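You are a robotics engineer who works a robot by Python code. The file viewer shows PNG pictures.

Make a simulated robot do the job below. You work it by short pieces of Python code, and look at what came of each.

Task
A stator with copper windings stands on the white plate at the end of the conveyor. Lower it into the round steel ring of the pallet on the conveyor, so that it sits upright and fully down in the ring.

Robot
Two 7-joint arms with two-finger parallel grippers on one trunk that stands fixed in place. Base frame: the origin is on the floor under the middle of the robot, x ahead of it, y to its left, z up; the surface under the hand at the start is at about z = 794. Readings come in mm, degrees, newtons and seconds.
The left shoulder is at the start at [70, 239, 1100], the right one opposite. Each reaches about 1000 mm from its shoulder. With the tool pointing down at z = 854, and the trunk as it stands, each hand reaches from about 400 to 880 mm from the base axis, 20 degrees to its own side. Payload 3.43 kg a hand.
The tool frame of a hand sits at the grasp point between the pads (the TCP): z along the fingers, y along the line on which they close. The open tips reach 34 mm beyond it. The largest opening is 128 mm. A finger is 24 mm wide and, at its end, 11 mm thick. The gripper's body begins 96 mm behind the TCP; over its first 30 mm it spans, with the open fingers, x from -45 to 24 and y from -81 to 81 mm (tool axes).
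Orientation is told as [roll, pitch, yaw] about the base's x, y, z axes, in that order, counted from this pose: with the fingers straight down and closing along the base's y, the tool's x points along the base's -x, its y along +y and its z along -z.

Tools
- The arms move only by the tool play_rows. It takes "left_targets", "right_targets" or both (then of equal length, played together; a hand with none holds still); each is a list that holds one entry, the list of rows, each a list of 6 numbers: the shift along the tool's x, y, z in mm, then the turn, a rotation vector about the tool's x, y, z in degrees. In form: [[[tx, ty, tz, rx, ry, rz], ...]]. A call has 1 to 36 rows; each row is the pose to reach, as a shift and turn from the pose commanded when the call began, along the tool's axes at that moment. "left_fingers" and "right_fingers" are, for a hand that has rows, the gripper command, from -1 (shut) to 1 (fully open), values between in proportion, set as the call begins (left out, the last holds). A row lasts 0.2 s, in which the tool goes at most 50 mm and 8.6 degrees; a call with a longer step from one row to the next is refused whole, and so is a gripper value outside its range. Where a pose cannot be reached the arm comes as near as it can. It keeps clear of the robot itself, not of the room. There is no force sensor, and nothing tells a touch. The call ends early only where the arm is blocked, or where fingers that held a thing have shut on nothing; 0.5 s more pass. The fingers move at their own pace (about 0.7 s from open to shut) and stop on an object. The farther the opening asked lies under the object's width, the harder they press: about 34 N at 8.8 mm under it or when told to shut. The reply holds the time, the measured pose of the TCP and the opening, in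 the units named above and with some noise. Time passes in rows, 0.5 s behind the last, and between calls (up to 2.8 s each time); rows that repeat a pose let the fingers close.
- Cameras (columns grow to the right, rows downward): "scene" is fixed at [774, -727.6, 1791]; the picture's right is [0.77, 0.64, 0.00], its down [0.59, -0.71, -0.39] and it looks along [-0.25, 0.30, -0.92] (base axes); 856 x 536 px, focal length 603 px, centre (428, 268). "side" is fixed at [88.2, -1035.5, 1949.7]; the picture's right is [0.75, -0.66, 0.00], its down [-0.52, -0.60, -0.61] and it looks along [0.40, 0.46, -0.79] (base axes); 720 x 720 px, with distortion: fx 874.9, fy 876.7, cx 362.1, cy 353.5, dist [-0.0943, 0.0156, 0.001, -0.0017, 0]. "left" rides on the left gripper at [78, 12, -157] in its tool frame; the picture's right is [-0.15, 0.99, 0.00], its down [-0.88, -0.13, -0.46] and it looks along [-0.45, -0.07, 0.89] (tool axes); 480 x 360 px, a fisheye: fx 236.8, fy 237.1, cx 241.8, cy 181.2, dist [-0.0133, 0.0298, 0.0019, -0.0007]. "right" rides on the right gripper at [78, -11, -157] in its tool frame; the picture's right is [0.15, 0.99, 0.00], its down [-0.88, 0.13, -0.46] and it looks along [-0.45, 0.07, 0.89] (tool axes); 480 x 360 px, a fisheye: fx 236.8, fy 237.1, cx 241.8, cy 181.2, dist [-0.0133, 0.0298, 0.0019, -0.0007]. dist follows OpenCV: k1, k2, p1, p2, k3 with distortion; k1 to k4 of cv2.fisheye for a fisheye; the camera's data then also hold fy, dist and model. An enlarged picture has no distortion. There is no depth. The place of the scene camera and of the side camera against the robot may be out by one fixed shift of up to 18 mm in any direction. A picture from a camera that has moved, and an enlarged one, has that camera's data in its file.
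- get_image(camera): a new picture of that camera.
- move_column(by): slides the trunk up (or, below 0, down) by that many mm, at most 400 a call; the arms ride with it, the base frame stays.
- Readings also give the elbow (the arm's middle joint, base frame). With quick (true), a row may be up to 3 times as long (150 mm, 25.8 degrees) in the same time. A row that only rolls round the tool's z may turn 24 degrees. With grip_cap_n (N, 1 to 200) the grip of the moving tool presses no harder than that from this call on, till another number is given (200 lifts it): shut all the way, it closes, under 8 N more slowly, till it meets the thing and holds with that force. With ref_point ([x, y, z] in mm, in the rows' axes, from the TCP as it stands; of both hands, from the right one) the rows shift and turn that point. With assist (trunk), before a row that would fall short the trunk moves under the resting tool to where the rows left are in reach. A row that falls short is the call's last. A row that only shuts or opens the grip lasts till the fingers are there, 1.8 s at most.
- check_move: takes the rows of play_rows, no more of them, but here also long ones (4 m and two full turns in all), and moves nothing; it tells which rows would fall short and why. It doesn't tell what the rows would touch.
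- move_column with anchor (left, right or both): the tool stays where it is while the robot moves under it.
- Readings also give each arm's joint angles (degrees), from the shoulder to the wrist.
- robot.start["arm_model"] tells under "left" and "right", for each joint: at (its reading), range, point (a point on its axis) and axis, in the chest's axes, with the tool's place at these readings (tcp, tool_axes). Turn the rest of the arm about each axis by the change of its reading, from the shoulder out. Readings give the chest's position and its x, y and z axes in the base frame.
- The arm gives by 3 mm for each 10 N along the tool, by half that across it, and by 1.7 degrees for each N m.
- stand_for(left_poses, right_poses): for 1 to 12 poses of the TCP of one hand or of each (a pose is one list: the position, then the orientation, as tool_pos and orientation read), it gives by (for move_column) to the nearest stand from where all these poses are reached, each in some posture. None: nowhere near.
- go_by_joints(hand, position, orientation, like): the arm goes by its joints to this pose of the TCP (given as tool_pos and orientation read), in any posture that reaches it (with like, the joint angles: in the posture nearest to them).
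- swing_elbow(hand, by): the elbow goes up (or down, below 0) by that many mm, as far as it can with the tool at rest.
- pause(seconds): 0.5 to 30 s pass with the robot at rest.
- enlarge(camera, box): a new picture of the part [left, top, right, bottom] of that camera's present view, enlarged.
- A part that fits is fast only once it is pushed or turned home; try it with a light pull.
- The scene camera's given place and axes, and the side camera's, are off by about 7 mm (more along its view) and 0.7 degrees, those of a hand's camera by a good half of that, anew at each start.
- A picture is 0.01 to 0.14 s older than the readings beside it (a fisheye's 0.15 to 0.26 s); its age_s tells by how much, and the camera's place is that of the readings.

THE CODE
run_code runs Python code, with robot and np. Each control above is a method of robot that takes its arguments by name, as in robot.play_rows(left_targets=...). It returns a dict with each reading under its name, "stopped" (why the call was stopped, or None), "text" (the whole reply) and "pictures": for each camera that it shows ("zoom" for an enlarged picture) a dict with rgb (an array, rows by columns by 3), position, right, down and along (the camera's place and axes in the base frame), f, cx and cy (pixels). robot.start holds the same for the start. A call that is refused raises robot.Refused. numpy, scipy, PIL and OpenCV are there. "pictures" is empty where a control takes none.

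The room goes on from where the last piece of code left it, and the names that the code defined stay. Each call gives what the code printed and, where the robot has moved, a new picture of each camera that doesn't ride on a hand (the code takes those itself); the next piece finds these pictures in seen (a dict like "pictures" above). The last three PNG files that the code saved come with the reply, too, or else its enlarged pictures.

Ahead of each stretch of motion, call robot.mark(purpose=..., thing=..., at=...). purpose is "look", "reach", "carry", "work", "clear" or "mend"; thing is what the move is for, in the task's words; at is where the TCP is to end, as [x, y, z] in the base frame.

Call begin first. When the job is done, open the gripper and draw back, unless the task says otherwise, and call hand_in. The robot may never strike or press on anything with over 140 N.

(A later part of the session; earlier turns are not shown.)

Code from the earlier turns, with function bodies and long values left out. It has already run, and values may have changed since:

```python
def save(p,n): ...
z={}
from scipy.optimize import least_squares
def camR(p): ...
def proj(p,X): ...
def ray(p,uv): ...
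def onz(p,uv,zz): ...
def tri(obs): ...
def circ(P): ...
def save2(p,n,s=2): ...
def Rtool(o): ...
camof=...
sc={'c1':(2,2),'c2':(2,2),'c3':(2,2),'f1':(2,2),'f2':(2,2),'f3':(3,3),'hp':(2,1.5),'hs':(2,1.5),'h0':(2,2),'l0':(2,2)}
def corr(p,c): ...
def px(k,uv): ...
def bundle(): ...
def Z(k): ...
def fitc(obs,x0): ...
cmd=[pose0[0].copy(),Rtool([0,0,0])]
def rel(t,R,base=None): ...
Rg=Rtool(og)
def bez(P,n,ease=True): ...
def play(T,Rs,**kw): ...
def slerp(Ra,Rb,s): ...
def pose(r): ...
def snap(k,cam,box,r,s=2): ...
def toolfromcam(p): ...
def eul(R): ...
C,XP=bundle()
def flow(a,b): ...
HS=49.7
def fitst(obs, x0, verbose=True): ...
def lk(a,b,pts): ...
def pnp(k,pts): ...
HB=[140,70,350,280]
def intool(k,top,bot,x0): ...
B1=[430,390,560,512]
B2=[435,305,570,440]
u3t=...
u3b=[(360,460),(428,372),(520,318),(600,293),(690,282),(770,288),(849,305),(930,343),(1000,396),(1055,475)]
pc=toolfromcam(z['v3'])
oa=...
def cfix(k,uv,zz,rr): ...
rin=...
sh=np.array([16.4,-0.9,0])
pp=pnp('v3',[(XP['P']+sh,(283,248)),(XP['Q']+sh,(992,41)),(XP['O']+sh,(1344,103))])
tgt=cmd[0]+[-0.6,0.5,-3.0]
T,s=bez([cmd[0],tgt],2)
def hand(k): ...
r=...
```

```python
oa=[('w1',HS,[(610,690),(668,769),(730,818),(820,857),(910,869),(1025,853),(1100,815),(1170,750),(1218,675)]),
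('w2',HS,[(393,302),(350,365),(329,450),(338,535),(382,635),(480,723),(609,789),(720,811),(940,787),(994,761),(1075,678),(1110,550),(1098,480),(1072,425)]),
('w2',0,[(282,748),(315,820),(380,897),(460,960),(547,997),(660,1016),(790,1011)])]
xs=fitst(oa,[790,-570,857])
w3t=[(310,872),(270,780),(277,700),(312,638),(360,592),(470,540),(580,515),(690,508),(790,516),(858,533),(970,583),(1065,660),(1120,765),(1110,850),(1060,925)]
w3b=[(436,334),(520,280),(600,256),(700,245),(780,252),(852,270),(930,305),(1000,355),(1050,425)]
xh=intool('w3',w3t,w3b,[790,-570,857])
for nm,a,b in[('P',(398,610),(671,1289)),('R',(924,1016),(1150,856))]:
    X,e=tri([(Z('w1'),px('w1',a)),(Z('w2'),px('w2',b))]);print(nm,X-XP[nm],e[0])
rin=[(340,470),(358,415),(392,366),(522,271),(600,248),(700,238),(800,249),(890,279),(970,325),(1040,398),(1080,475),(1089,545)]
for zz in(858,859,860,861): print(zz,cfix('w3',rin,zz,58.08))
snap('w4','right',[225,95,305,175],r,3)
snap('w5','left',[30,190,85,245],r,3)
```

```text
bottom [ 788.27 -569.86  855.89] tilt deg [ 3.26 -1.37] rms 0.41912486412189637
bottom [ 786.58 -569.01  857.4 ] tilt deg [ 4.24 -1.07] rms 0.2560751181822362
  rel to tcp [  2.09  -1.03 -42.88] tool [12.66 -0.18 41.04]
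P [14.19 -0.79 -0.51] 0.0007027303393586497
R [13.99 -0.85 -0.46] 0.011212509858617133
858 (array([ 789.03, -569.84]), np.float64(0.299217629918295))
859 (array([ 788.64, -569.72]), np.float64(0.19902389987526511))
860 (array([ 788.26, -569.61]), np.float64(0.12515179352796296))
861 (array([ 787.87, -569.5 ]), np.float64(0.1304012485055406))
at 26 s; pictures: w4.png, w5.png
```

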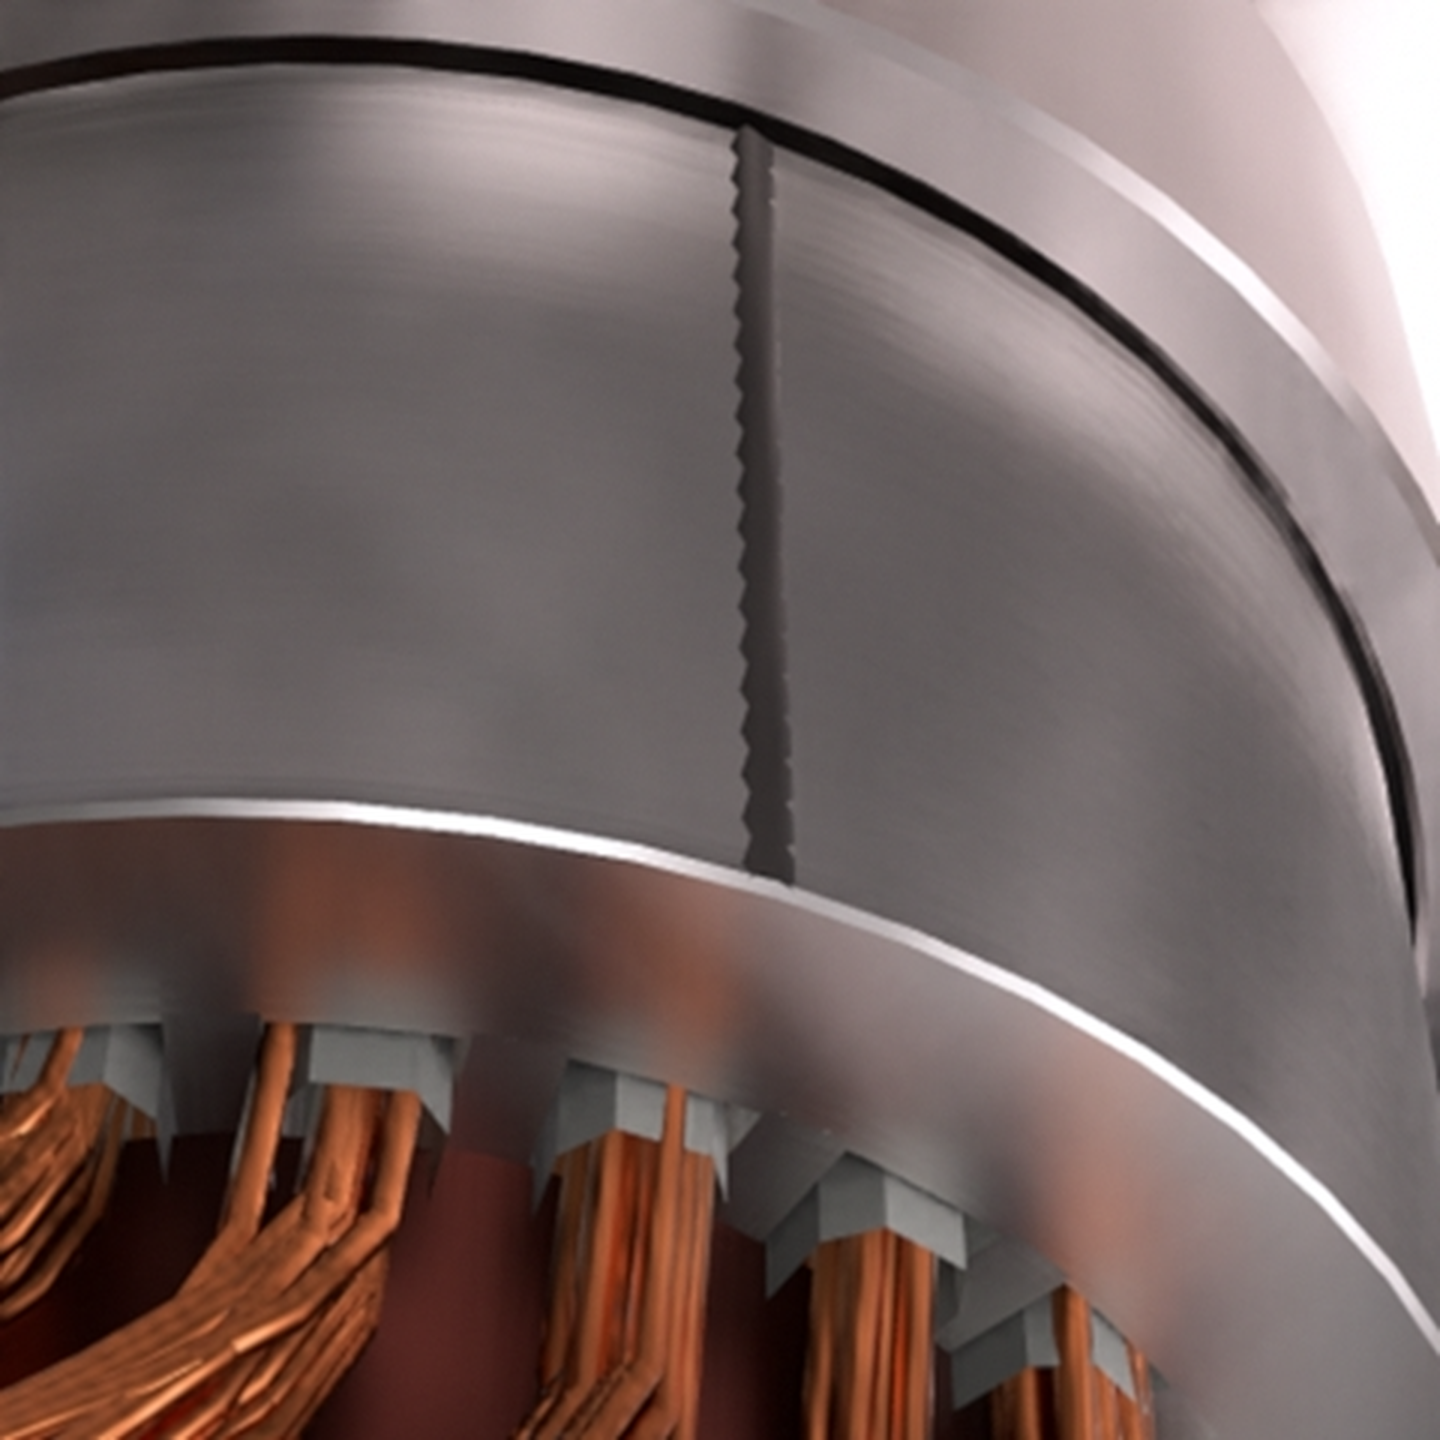

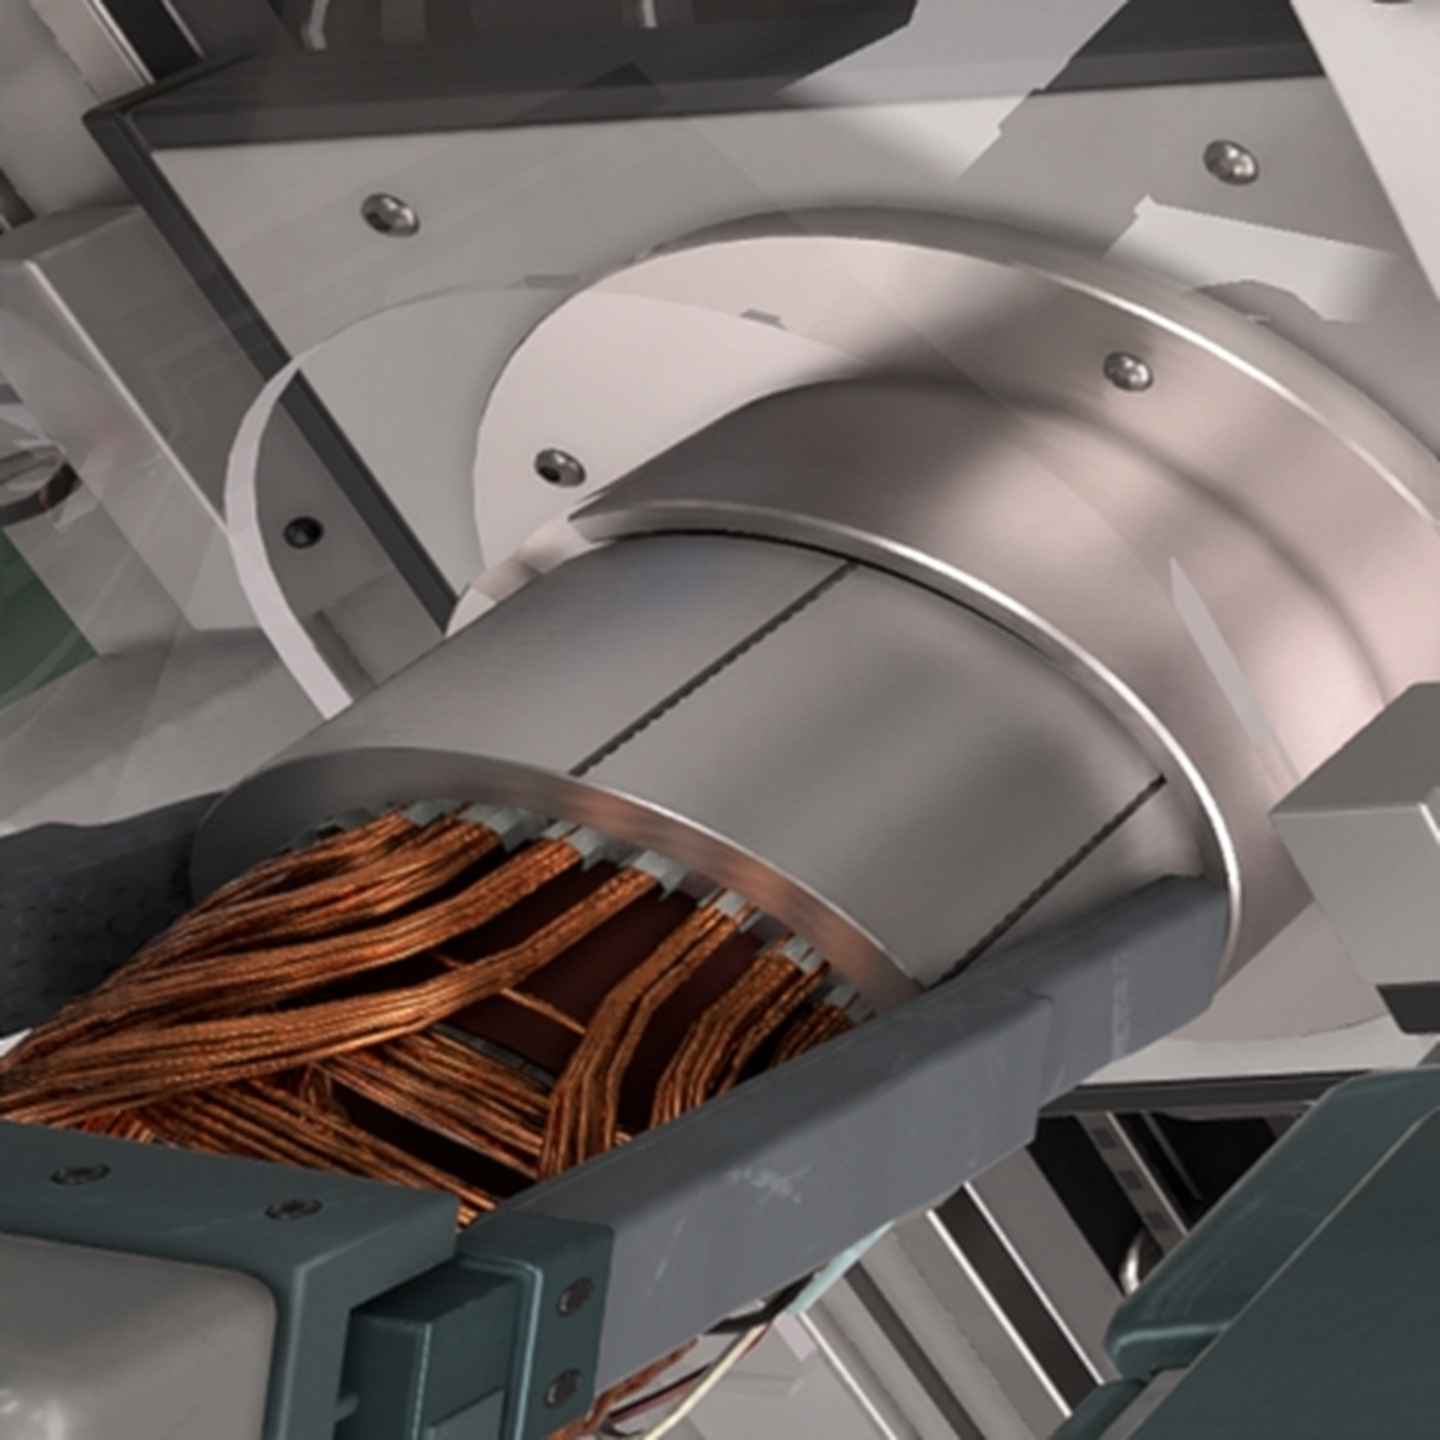

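```python
r=play([cmd[0]]*2,[Rg]*2,right_fingers=-1,grip_cap_n=9)
snap('x1','scene',B1,r)
snap('x2','side',B2,r)
snap('x3','right',HB,r,3)
pc=toolfromcam(z['x3']);print(cmd[0],pc[0],eul(pc[1]))
```

```text
None
t: 26.7
right_tool_pos: [782.9, -569.0, 903.0]
right_orientation: [0.1, -20.2, -21.8]
right_opening: 110.8
right_joint angles: [70.3, 43.9, -38.7, 59.8, 48.3, -93.9, 22.5]
right_elbow: [382.5, -522.8, 1017.6]
right joints allow a turn about the tool's z of: [200.0, -200.0]
trunk travel left (down, up): [-582.0, 358.0]
chest position: [5.5, -3.4, 1099.9]
chest axes: [[1.0, -0.0001, -0.0056], [0.0002, 1.0, 0.0028], [0.0056, -0.0028, 1.0]]
[ 786.09 -568.1   895.99] [ 783.48 -569.31  902.6 ] [ -0.07 -20.17 -21.87]
at 27 s; pictures: scene, side, x1.png, x2.png, x3.png
```

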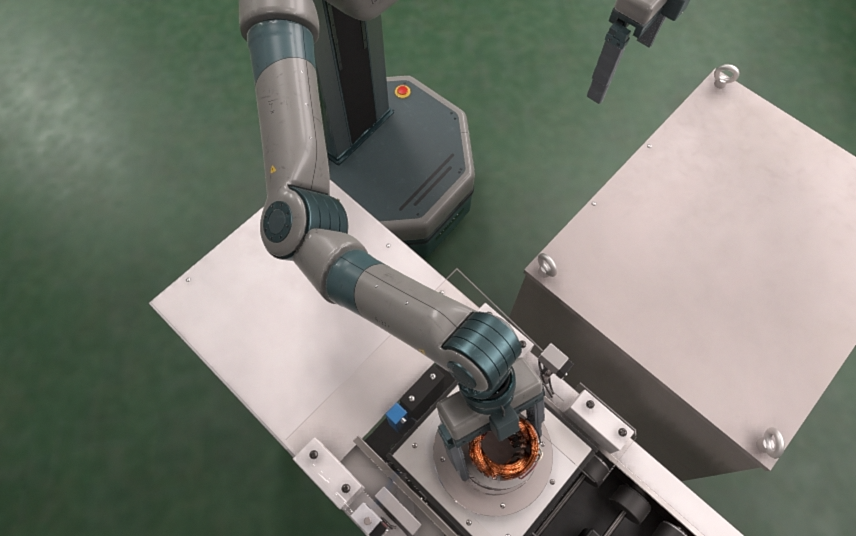

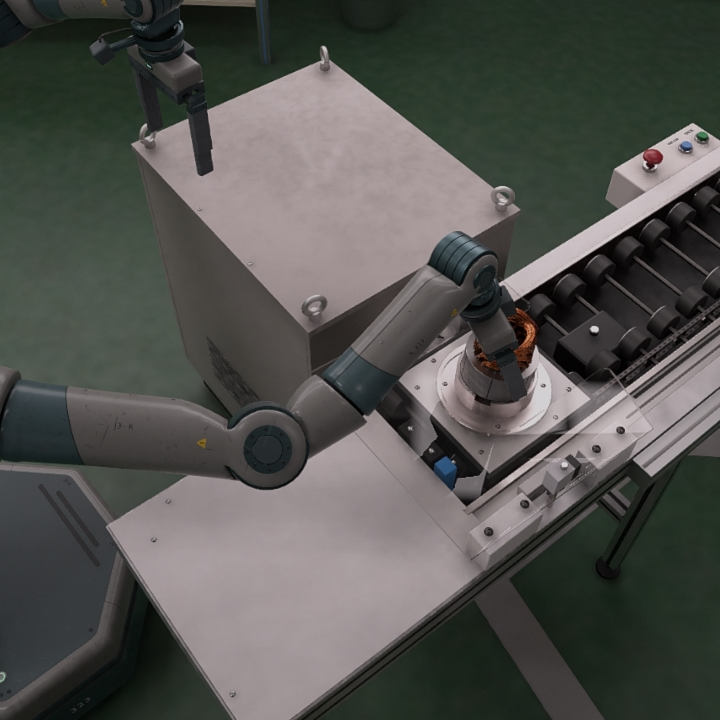

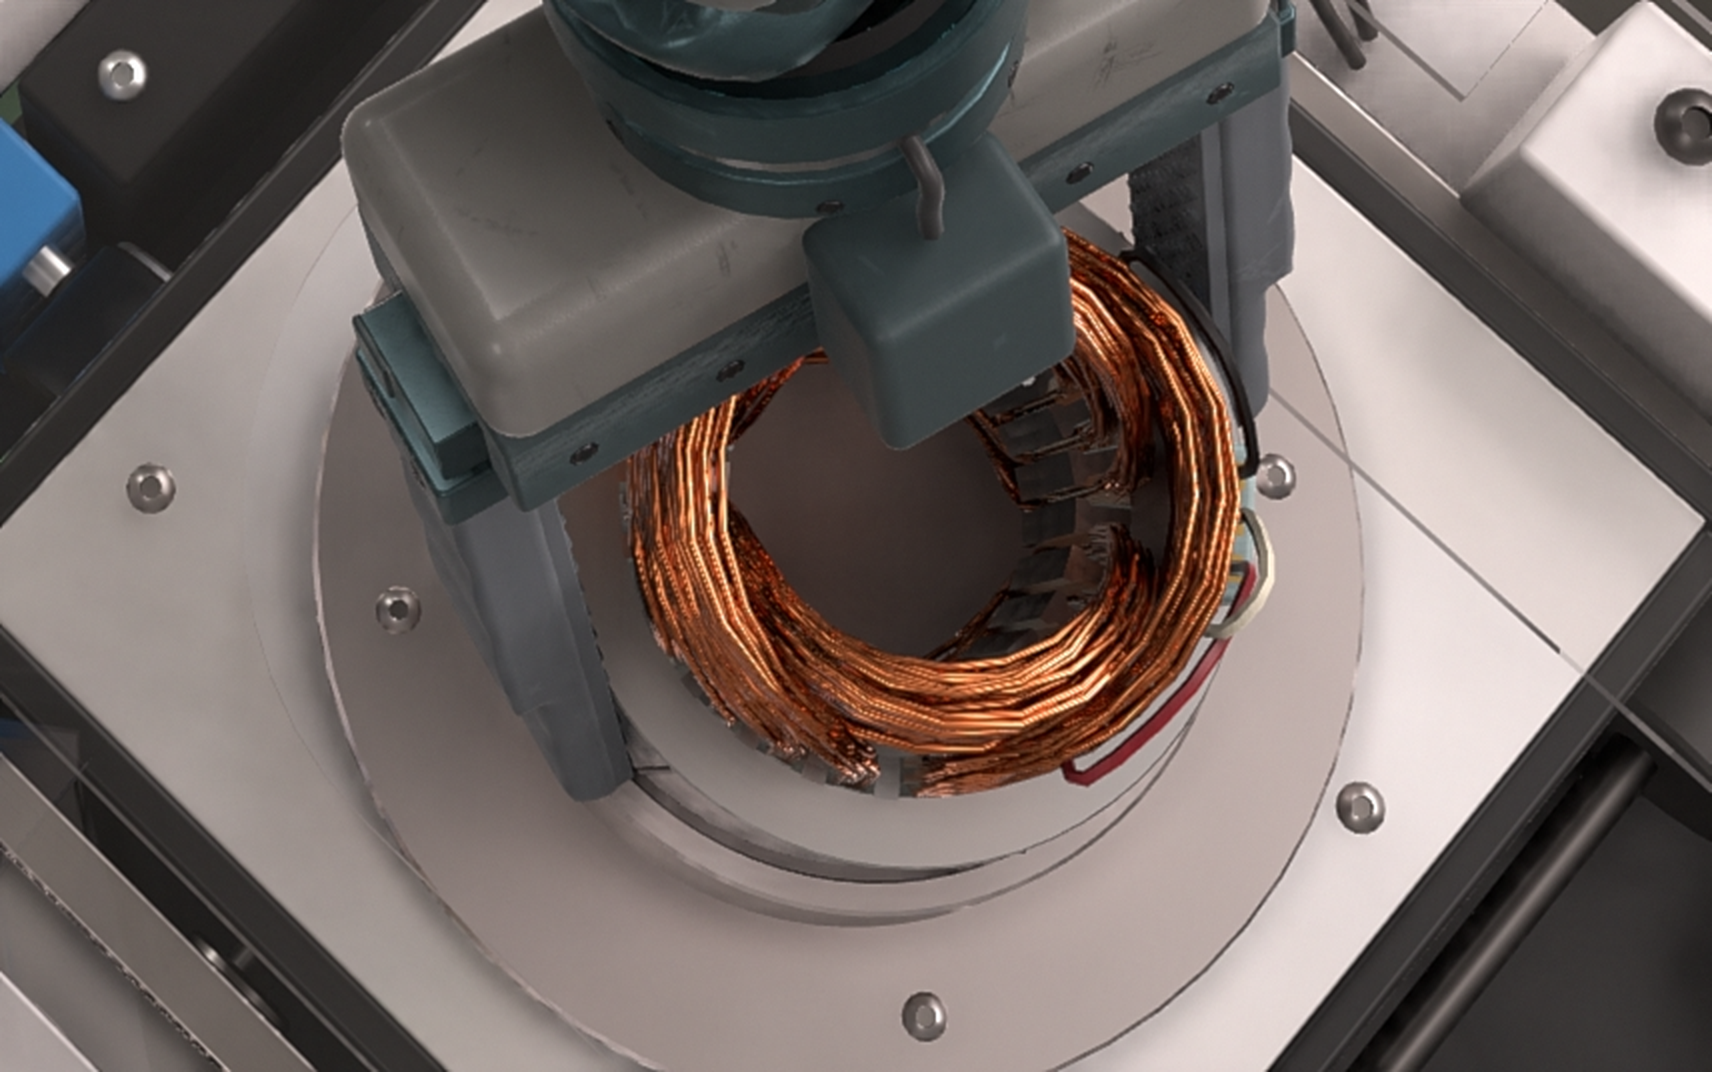

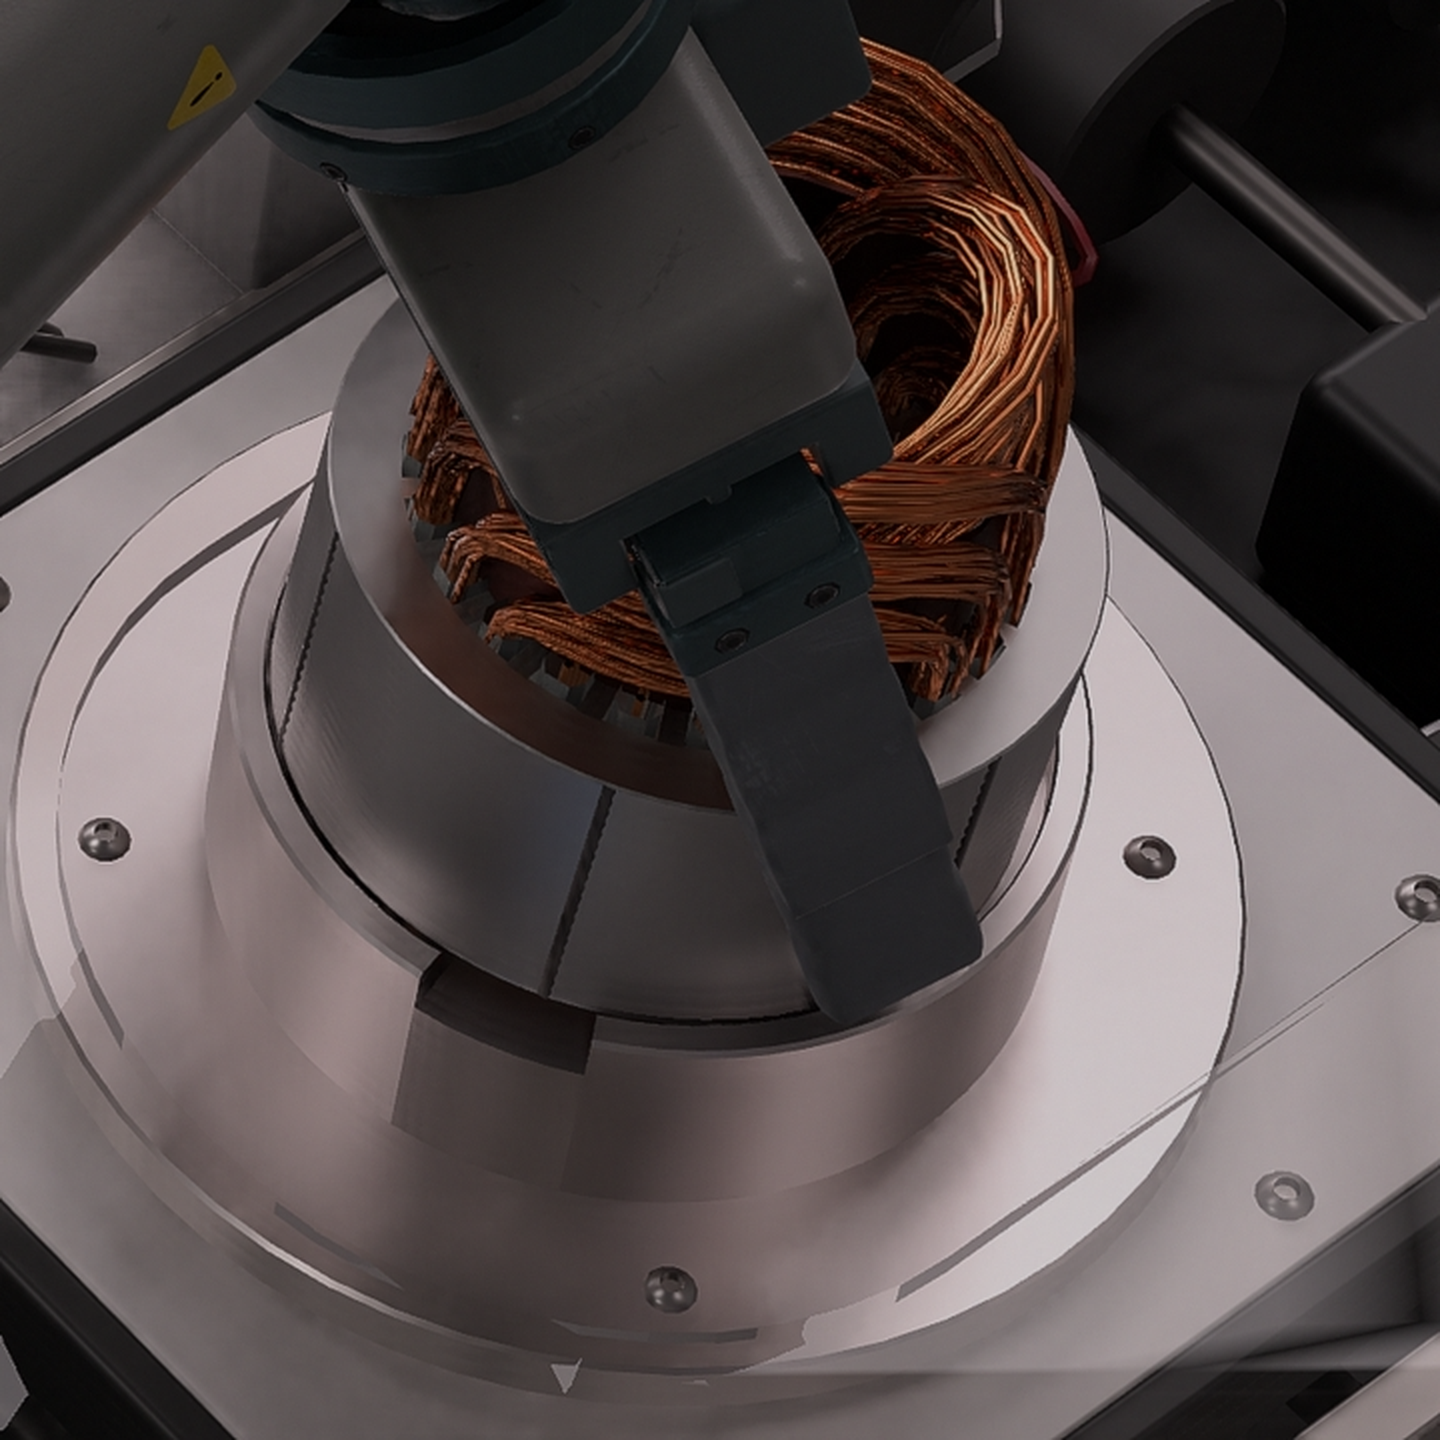

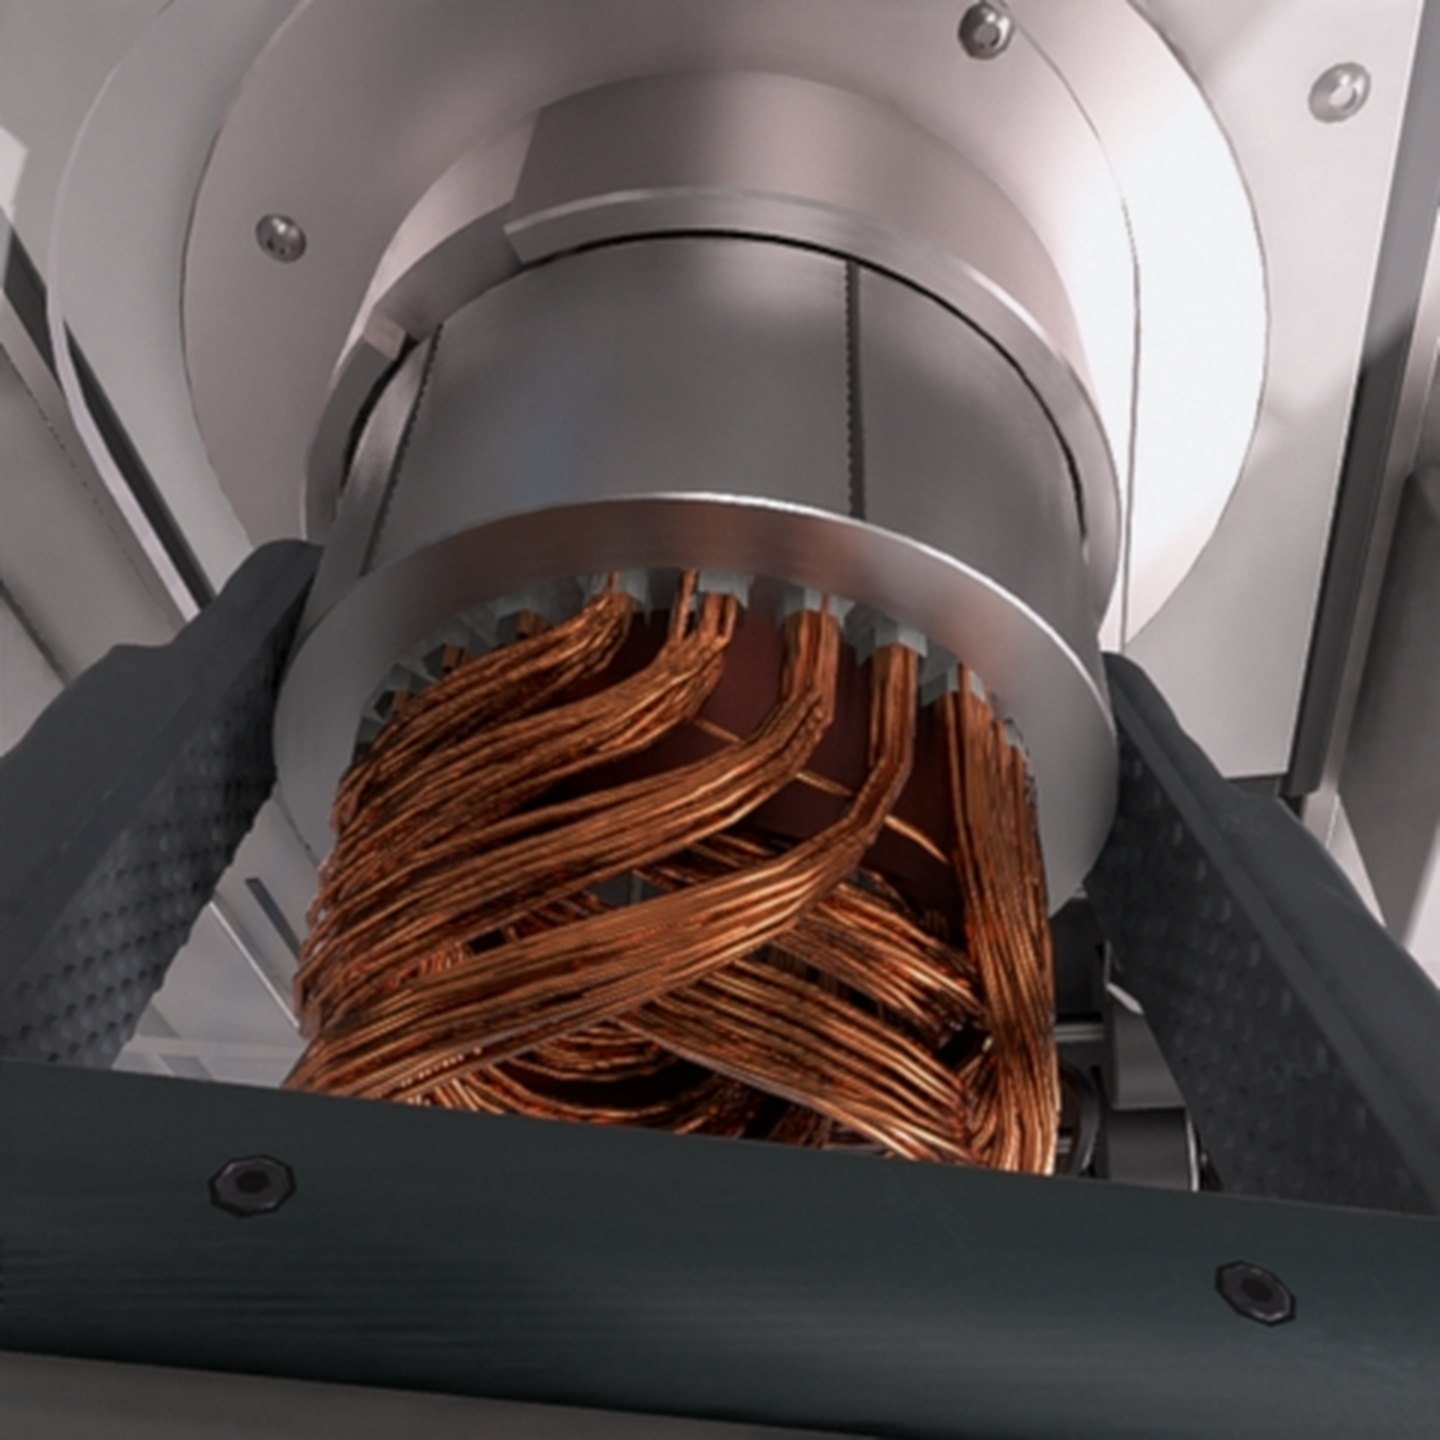

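```python
robot.mark(purpose='mend',thing='stator',at=[786.,-569.,898.])
r=play([cmd[0]],[Rg],right_fingers=-1,grip_cap_n=200)
T,s=bez([cmd[0],cmd[0]+[0,0,10.5]],5)
r=play(T,[Rg]*len(T))
snap('y1','scene',B1,r)
snap('y2','side',B2,r)
snap('y3','right',HB,r,3)
pc=toolfromcam(z['y3']);print(cmd[0],pc[0],eul(pc[1]));print(flow('x3','y3'))
```

```text
None
t: 27.3
right_tool_pos: [782.8, -569.0, 903.0]
right_orientation: [0.1, -20.2, -21.8]
right_opening: 110.5
right_joint angles: [70.3, 44.0, -38.7, 59.9, 48.4, -93.9, 22.5]
right_elbow: [382.9, -525.4, 1016.1]
right joints allow a turn about the tool's z of: [200.0, -200.0]
trunk travel left (down, up): [-582.0, 358.0]
chest position: [5.6, -3.2, 1100.0]
chest axes: [[1.0, 0.0001, -0.0056], [-0.0001, 1.0, 0.0027], [0.0056, -0.0027, 1.0]]
None
t: 28.5
right_tool_pos: [783.0, -568.8, 903.3]
right_orientation: [-0.3, -20.0, -21.8]
right_opening: 110.5
right_joint angles: [70.4, 44.0, -38.8, 60.4, 48.2, -94.6, 22.8]
right_elbow: [382.9, -525.4, 1016.1]
right joints allow a turn about the tool's z of: [200.0, -200.0]
trunk travel left (down, up): [-582.0, 358.0]
chest position: [7.5, -4.9, 1100.4]
chest axes: [[1.0, 0.0, -0.0076], [0.0, 1.0, 0.0042], [0.0076, -0.0042, 1.0]]
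[ 786.09 -568.1   906.49] [ 783.07 -566.97  902.47] [ -0.3  -19.96 -21.66]
((-0.0908958594266096, -0.3835238119205684), 0.8826291079322497)
at 29 s; pictures: scene, side, y1.png, y2.png, y3.png
```

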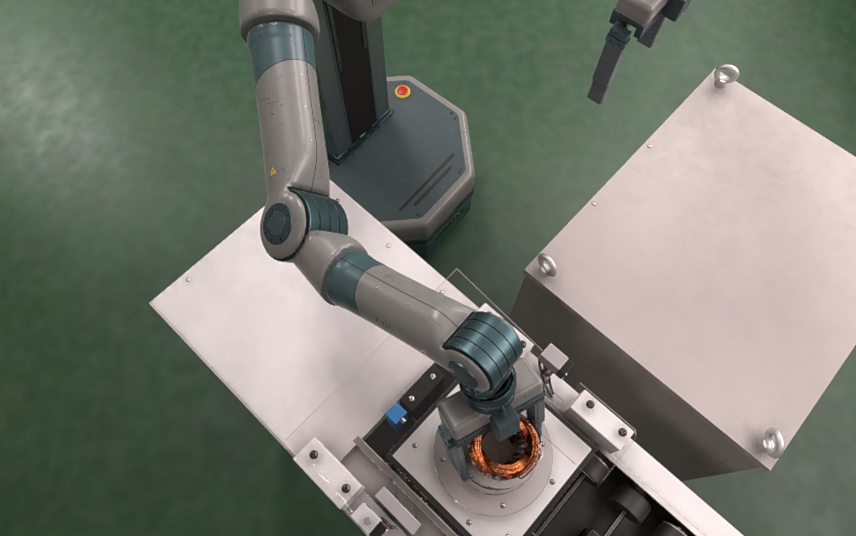

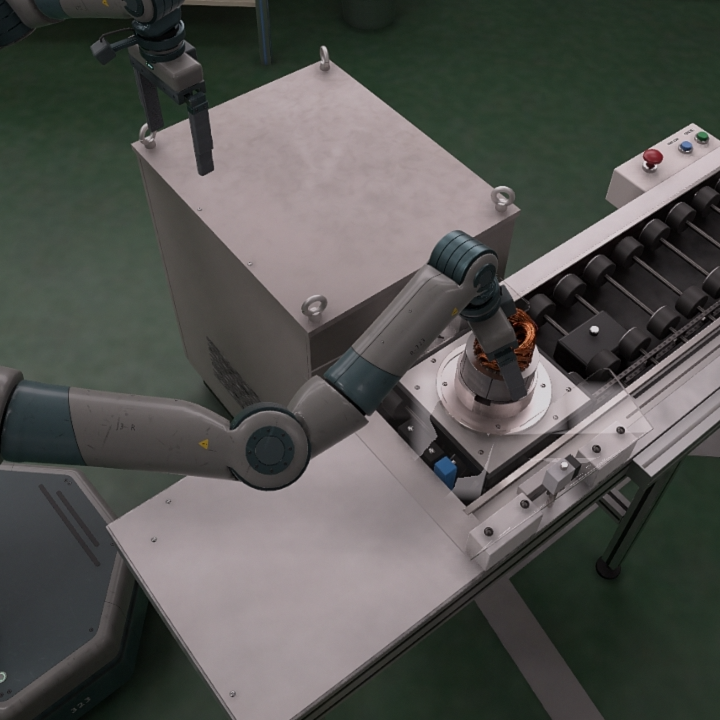

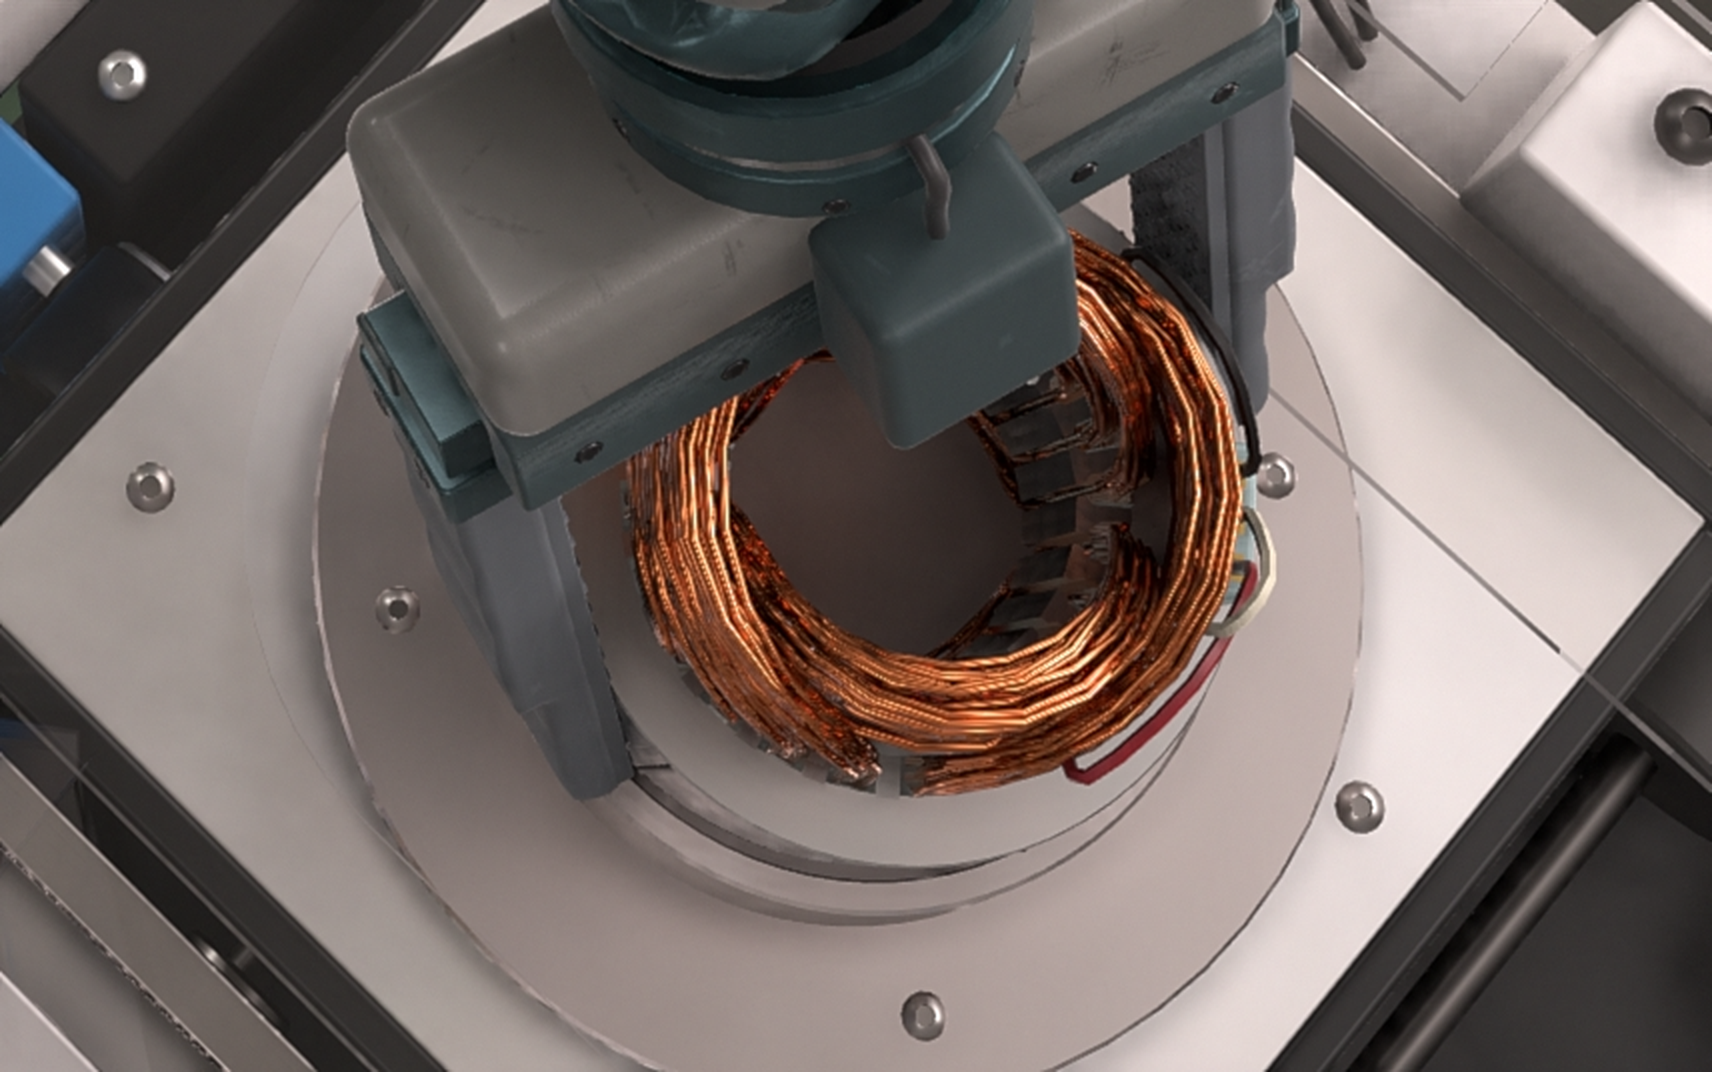

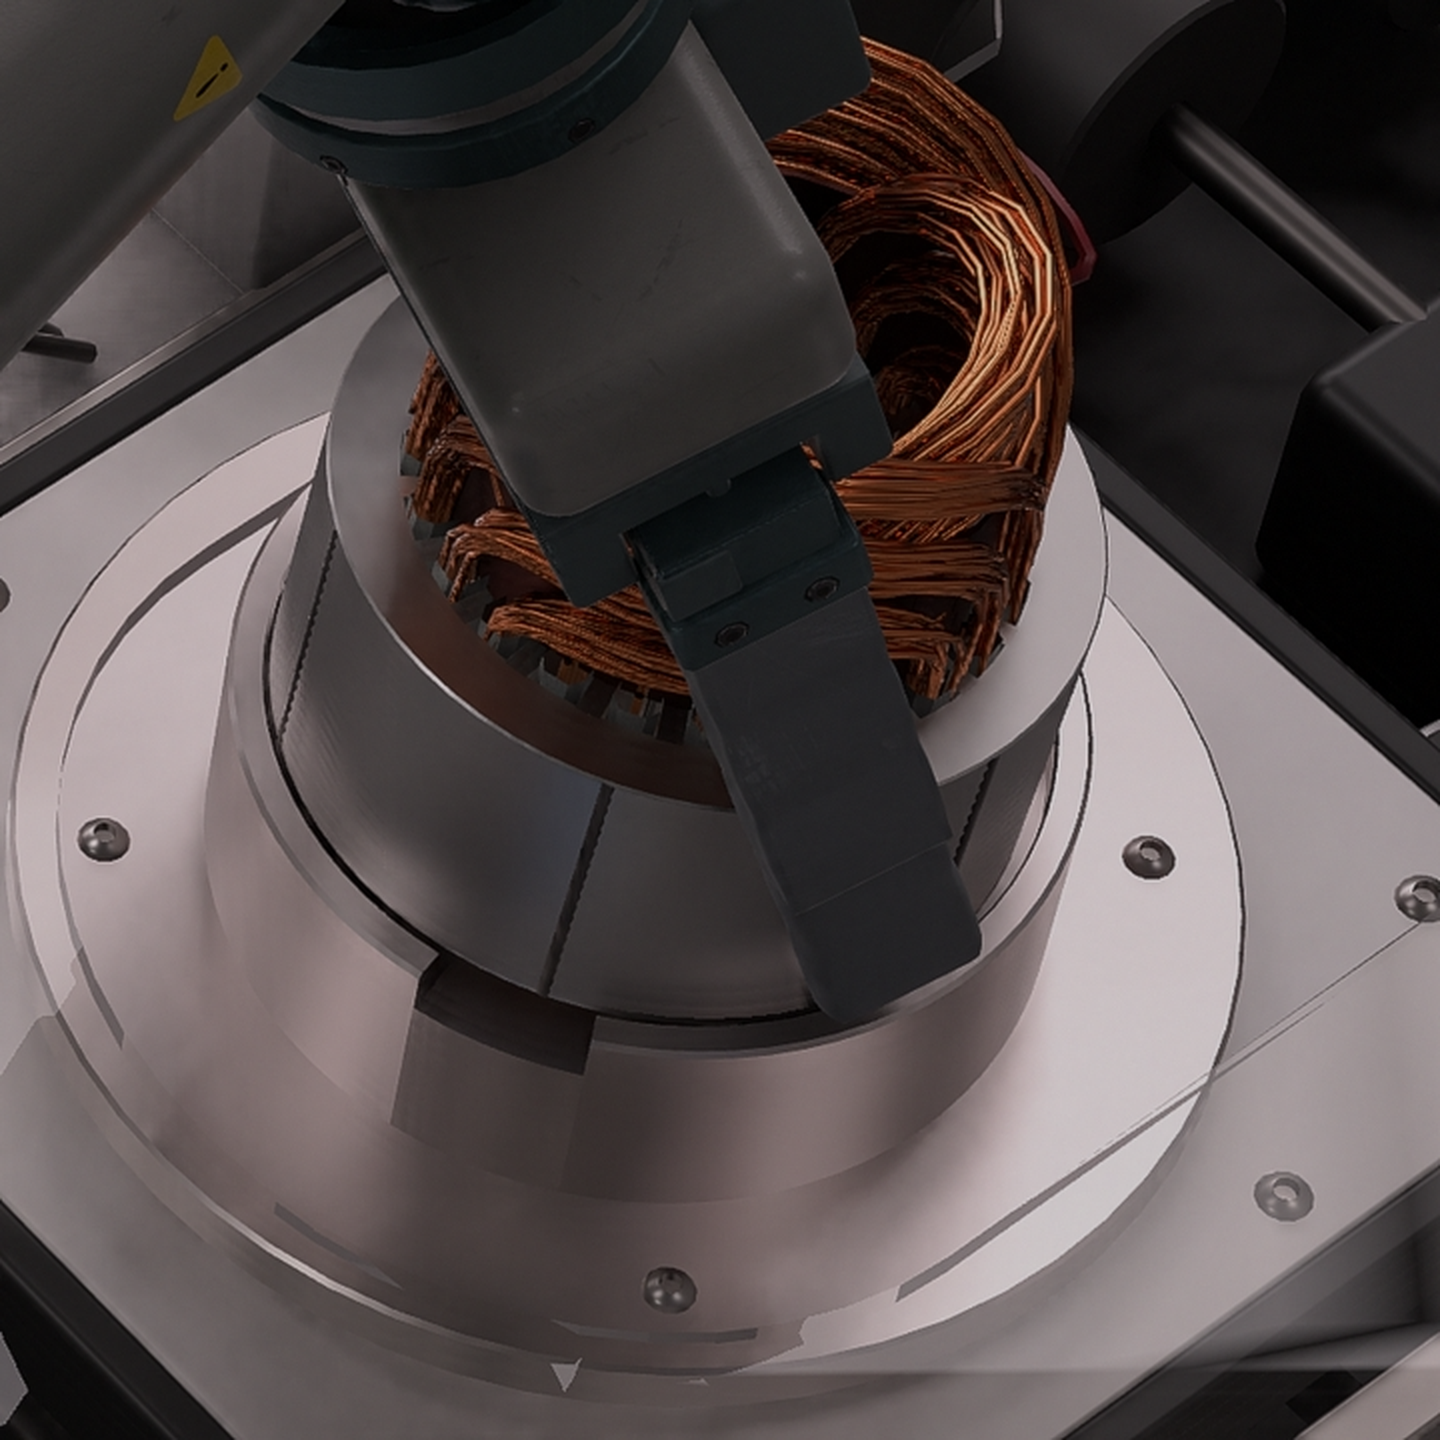

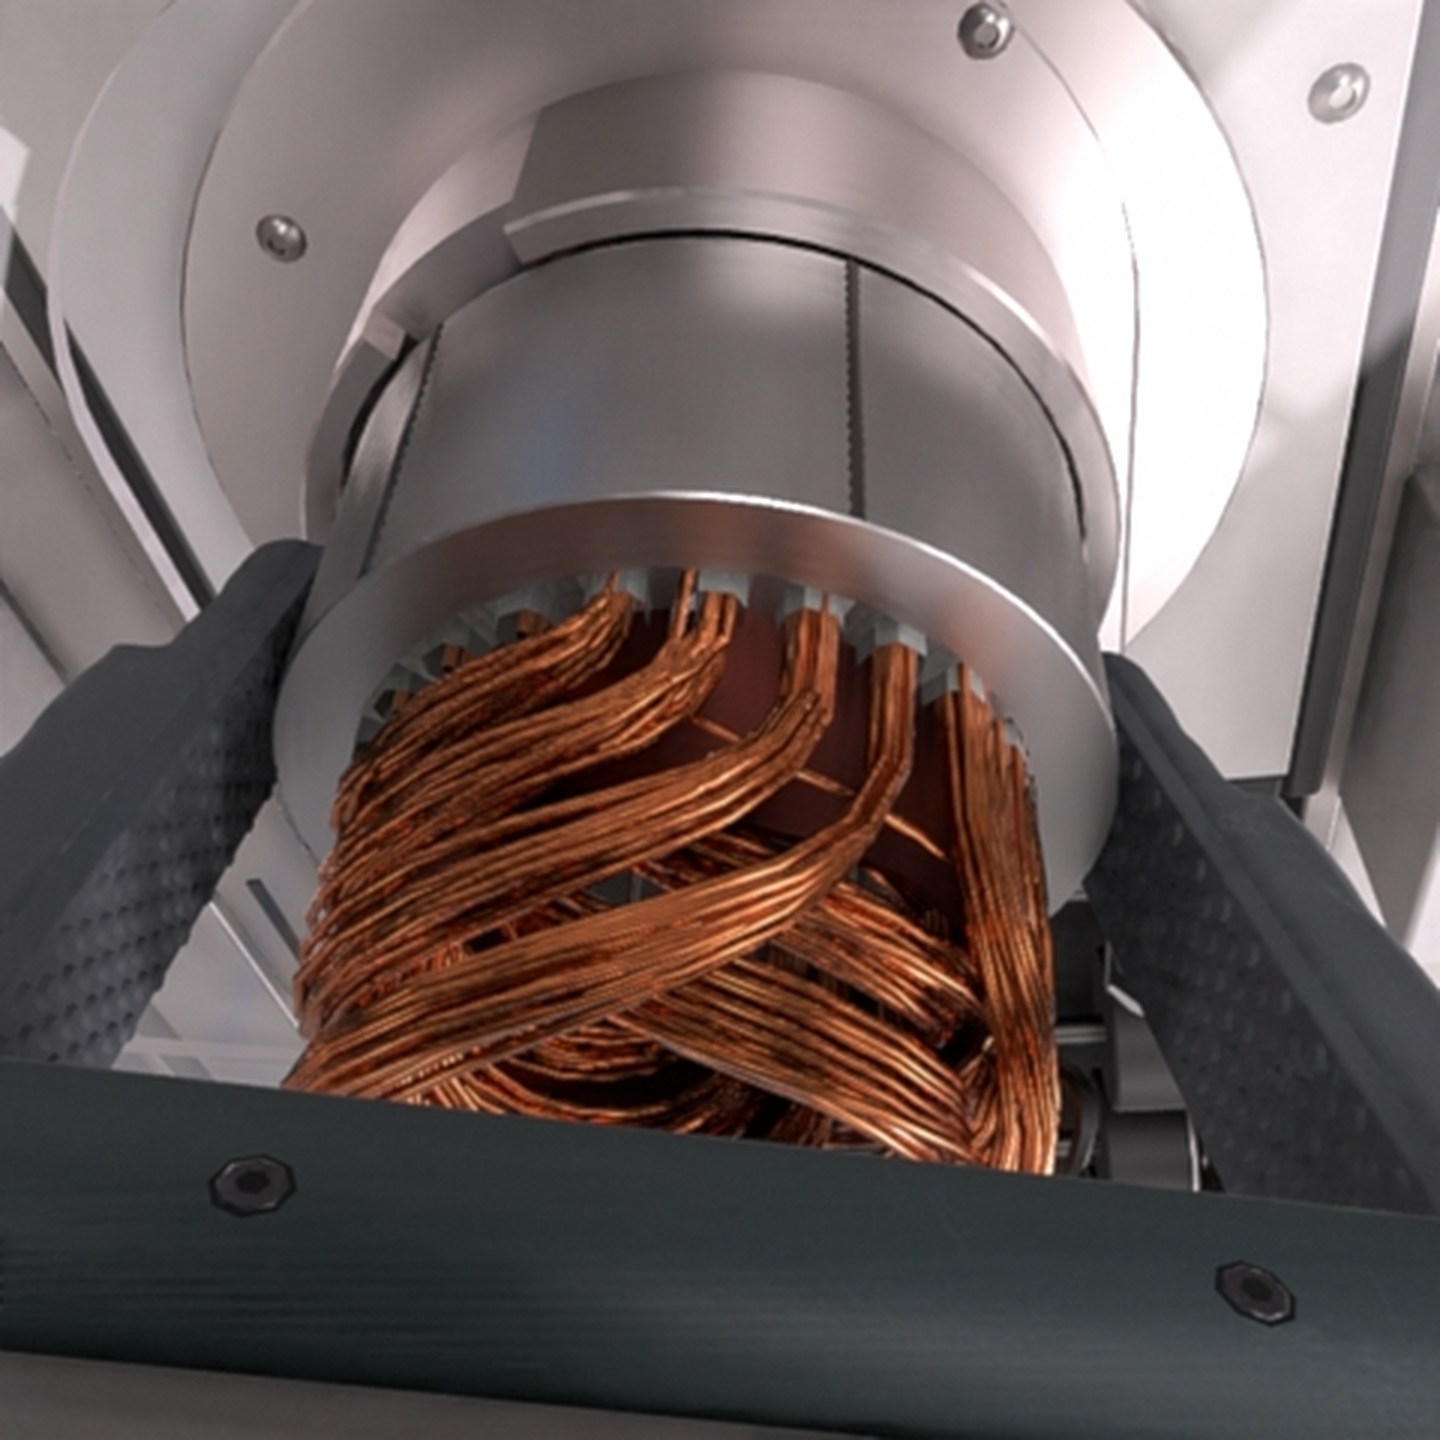

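```python
T,s=bez([cmd[0],cmd[0]+[0,0,1],cmd[0]+[2.4,-1.4,0.5]],4)
r=play(T,[Rg]*len(T))
snap('z1','scene',B1,r)
snap('z2','side',B2,r)
snap('z3','right',HB,r,3)
pc=toolfromcam(z['z3']);print(cmd[0],pc[0],eul(pc[1]));print(flow('y3','z3'))
```

```text
None
t: 30.4
right_tool_pos: [787.2, -570.3, 906.7]
right_orientation: [0.1, -19.7, -21.9]
right_opening: 110.5
right_joint angles: [71.4, 43.4, -38.8, 58.6, 48.2, -94.6, 21.8]
right_elbow: [387.2, -519.6, 1019.6]
right joints allow a turn about the tool's z of: [200.0, -200.0]
trunk travel left (down, up): [-582.0, 358.0]
chest position: [7.8, -4.7, 1100.6]
chest axes: [[1.0, 0.0001, -0.0079], [-0.0001, 1.0, 0.004], [0.0079, -0.004, 1.0]]
[ 788.49 -569.5   906.99] [ 787.05 -568.96  905.6 ] [ -0.03 -19.58 -21.87]
((0.09080645297186152, -0.6961868080966553), 0.877740828692913)
at 30 s; pictures: scene, side, z1.png, z2.png, z3.png
```

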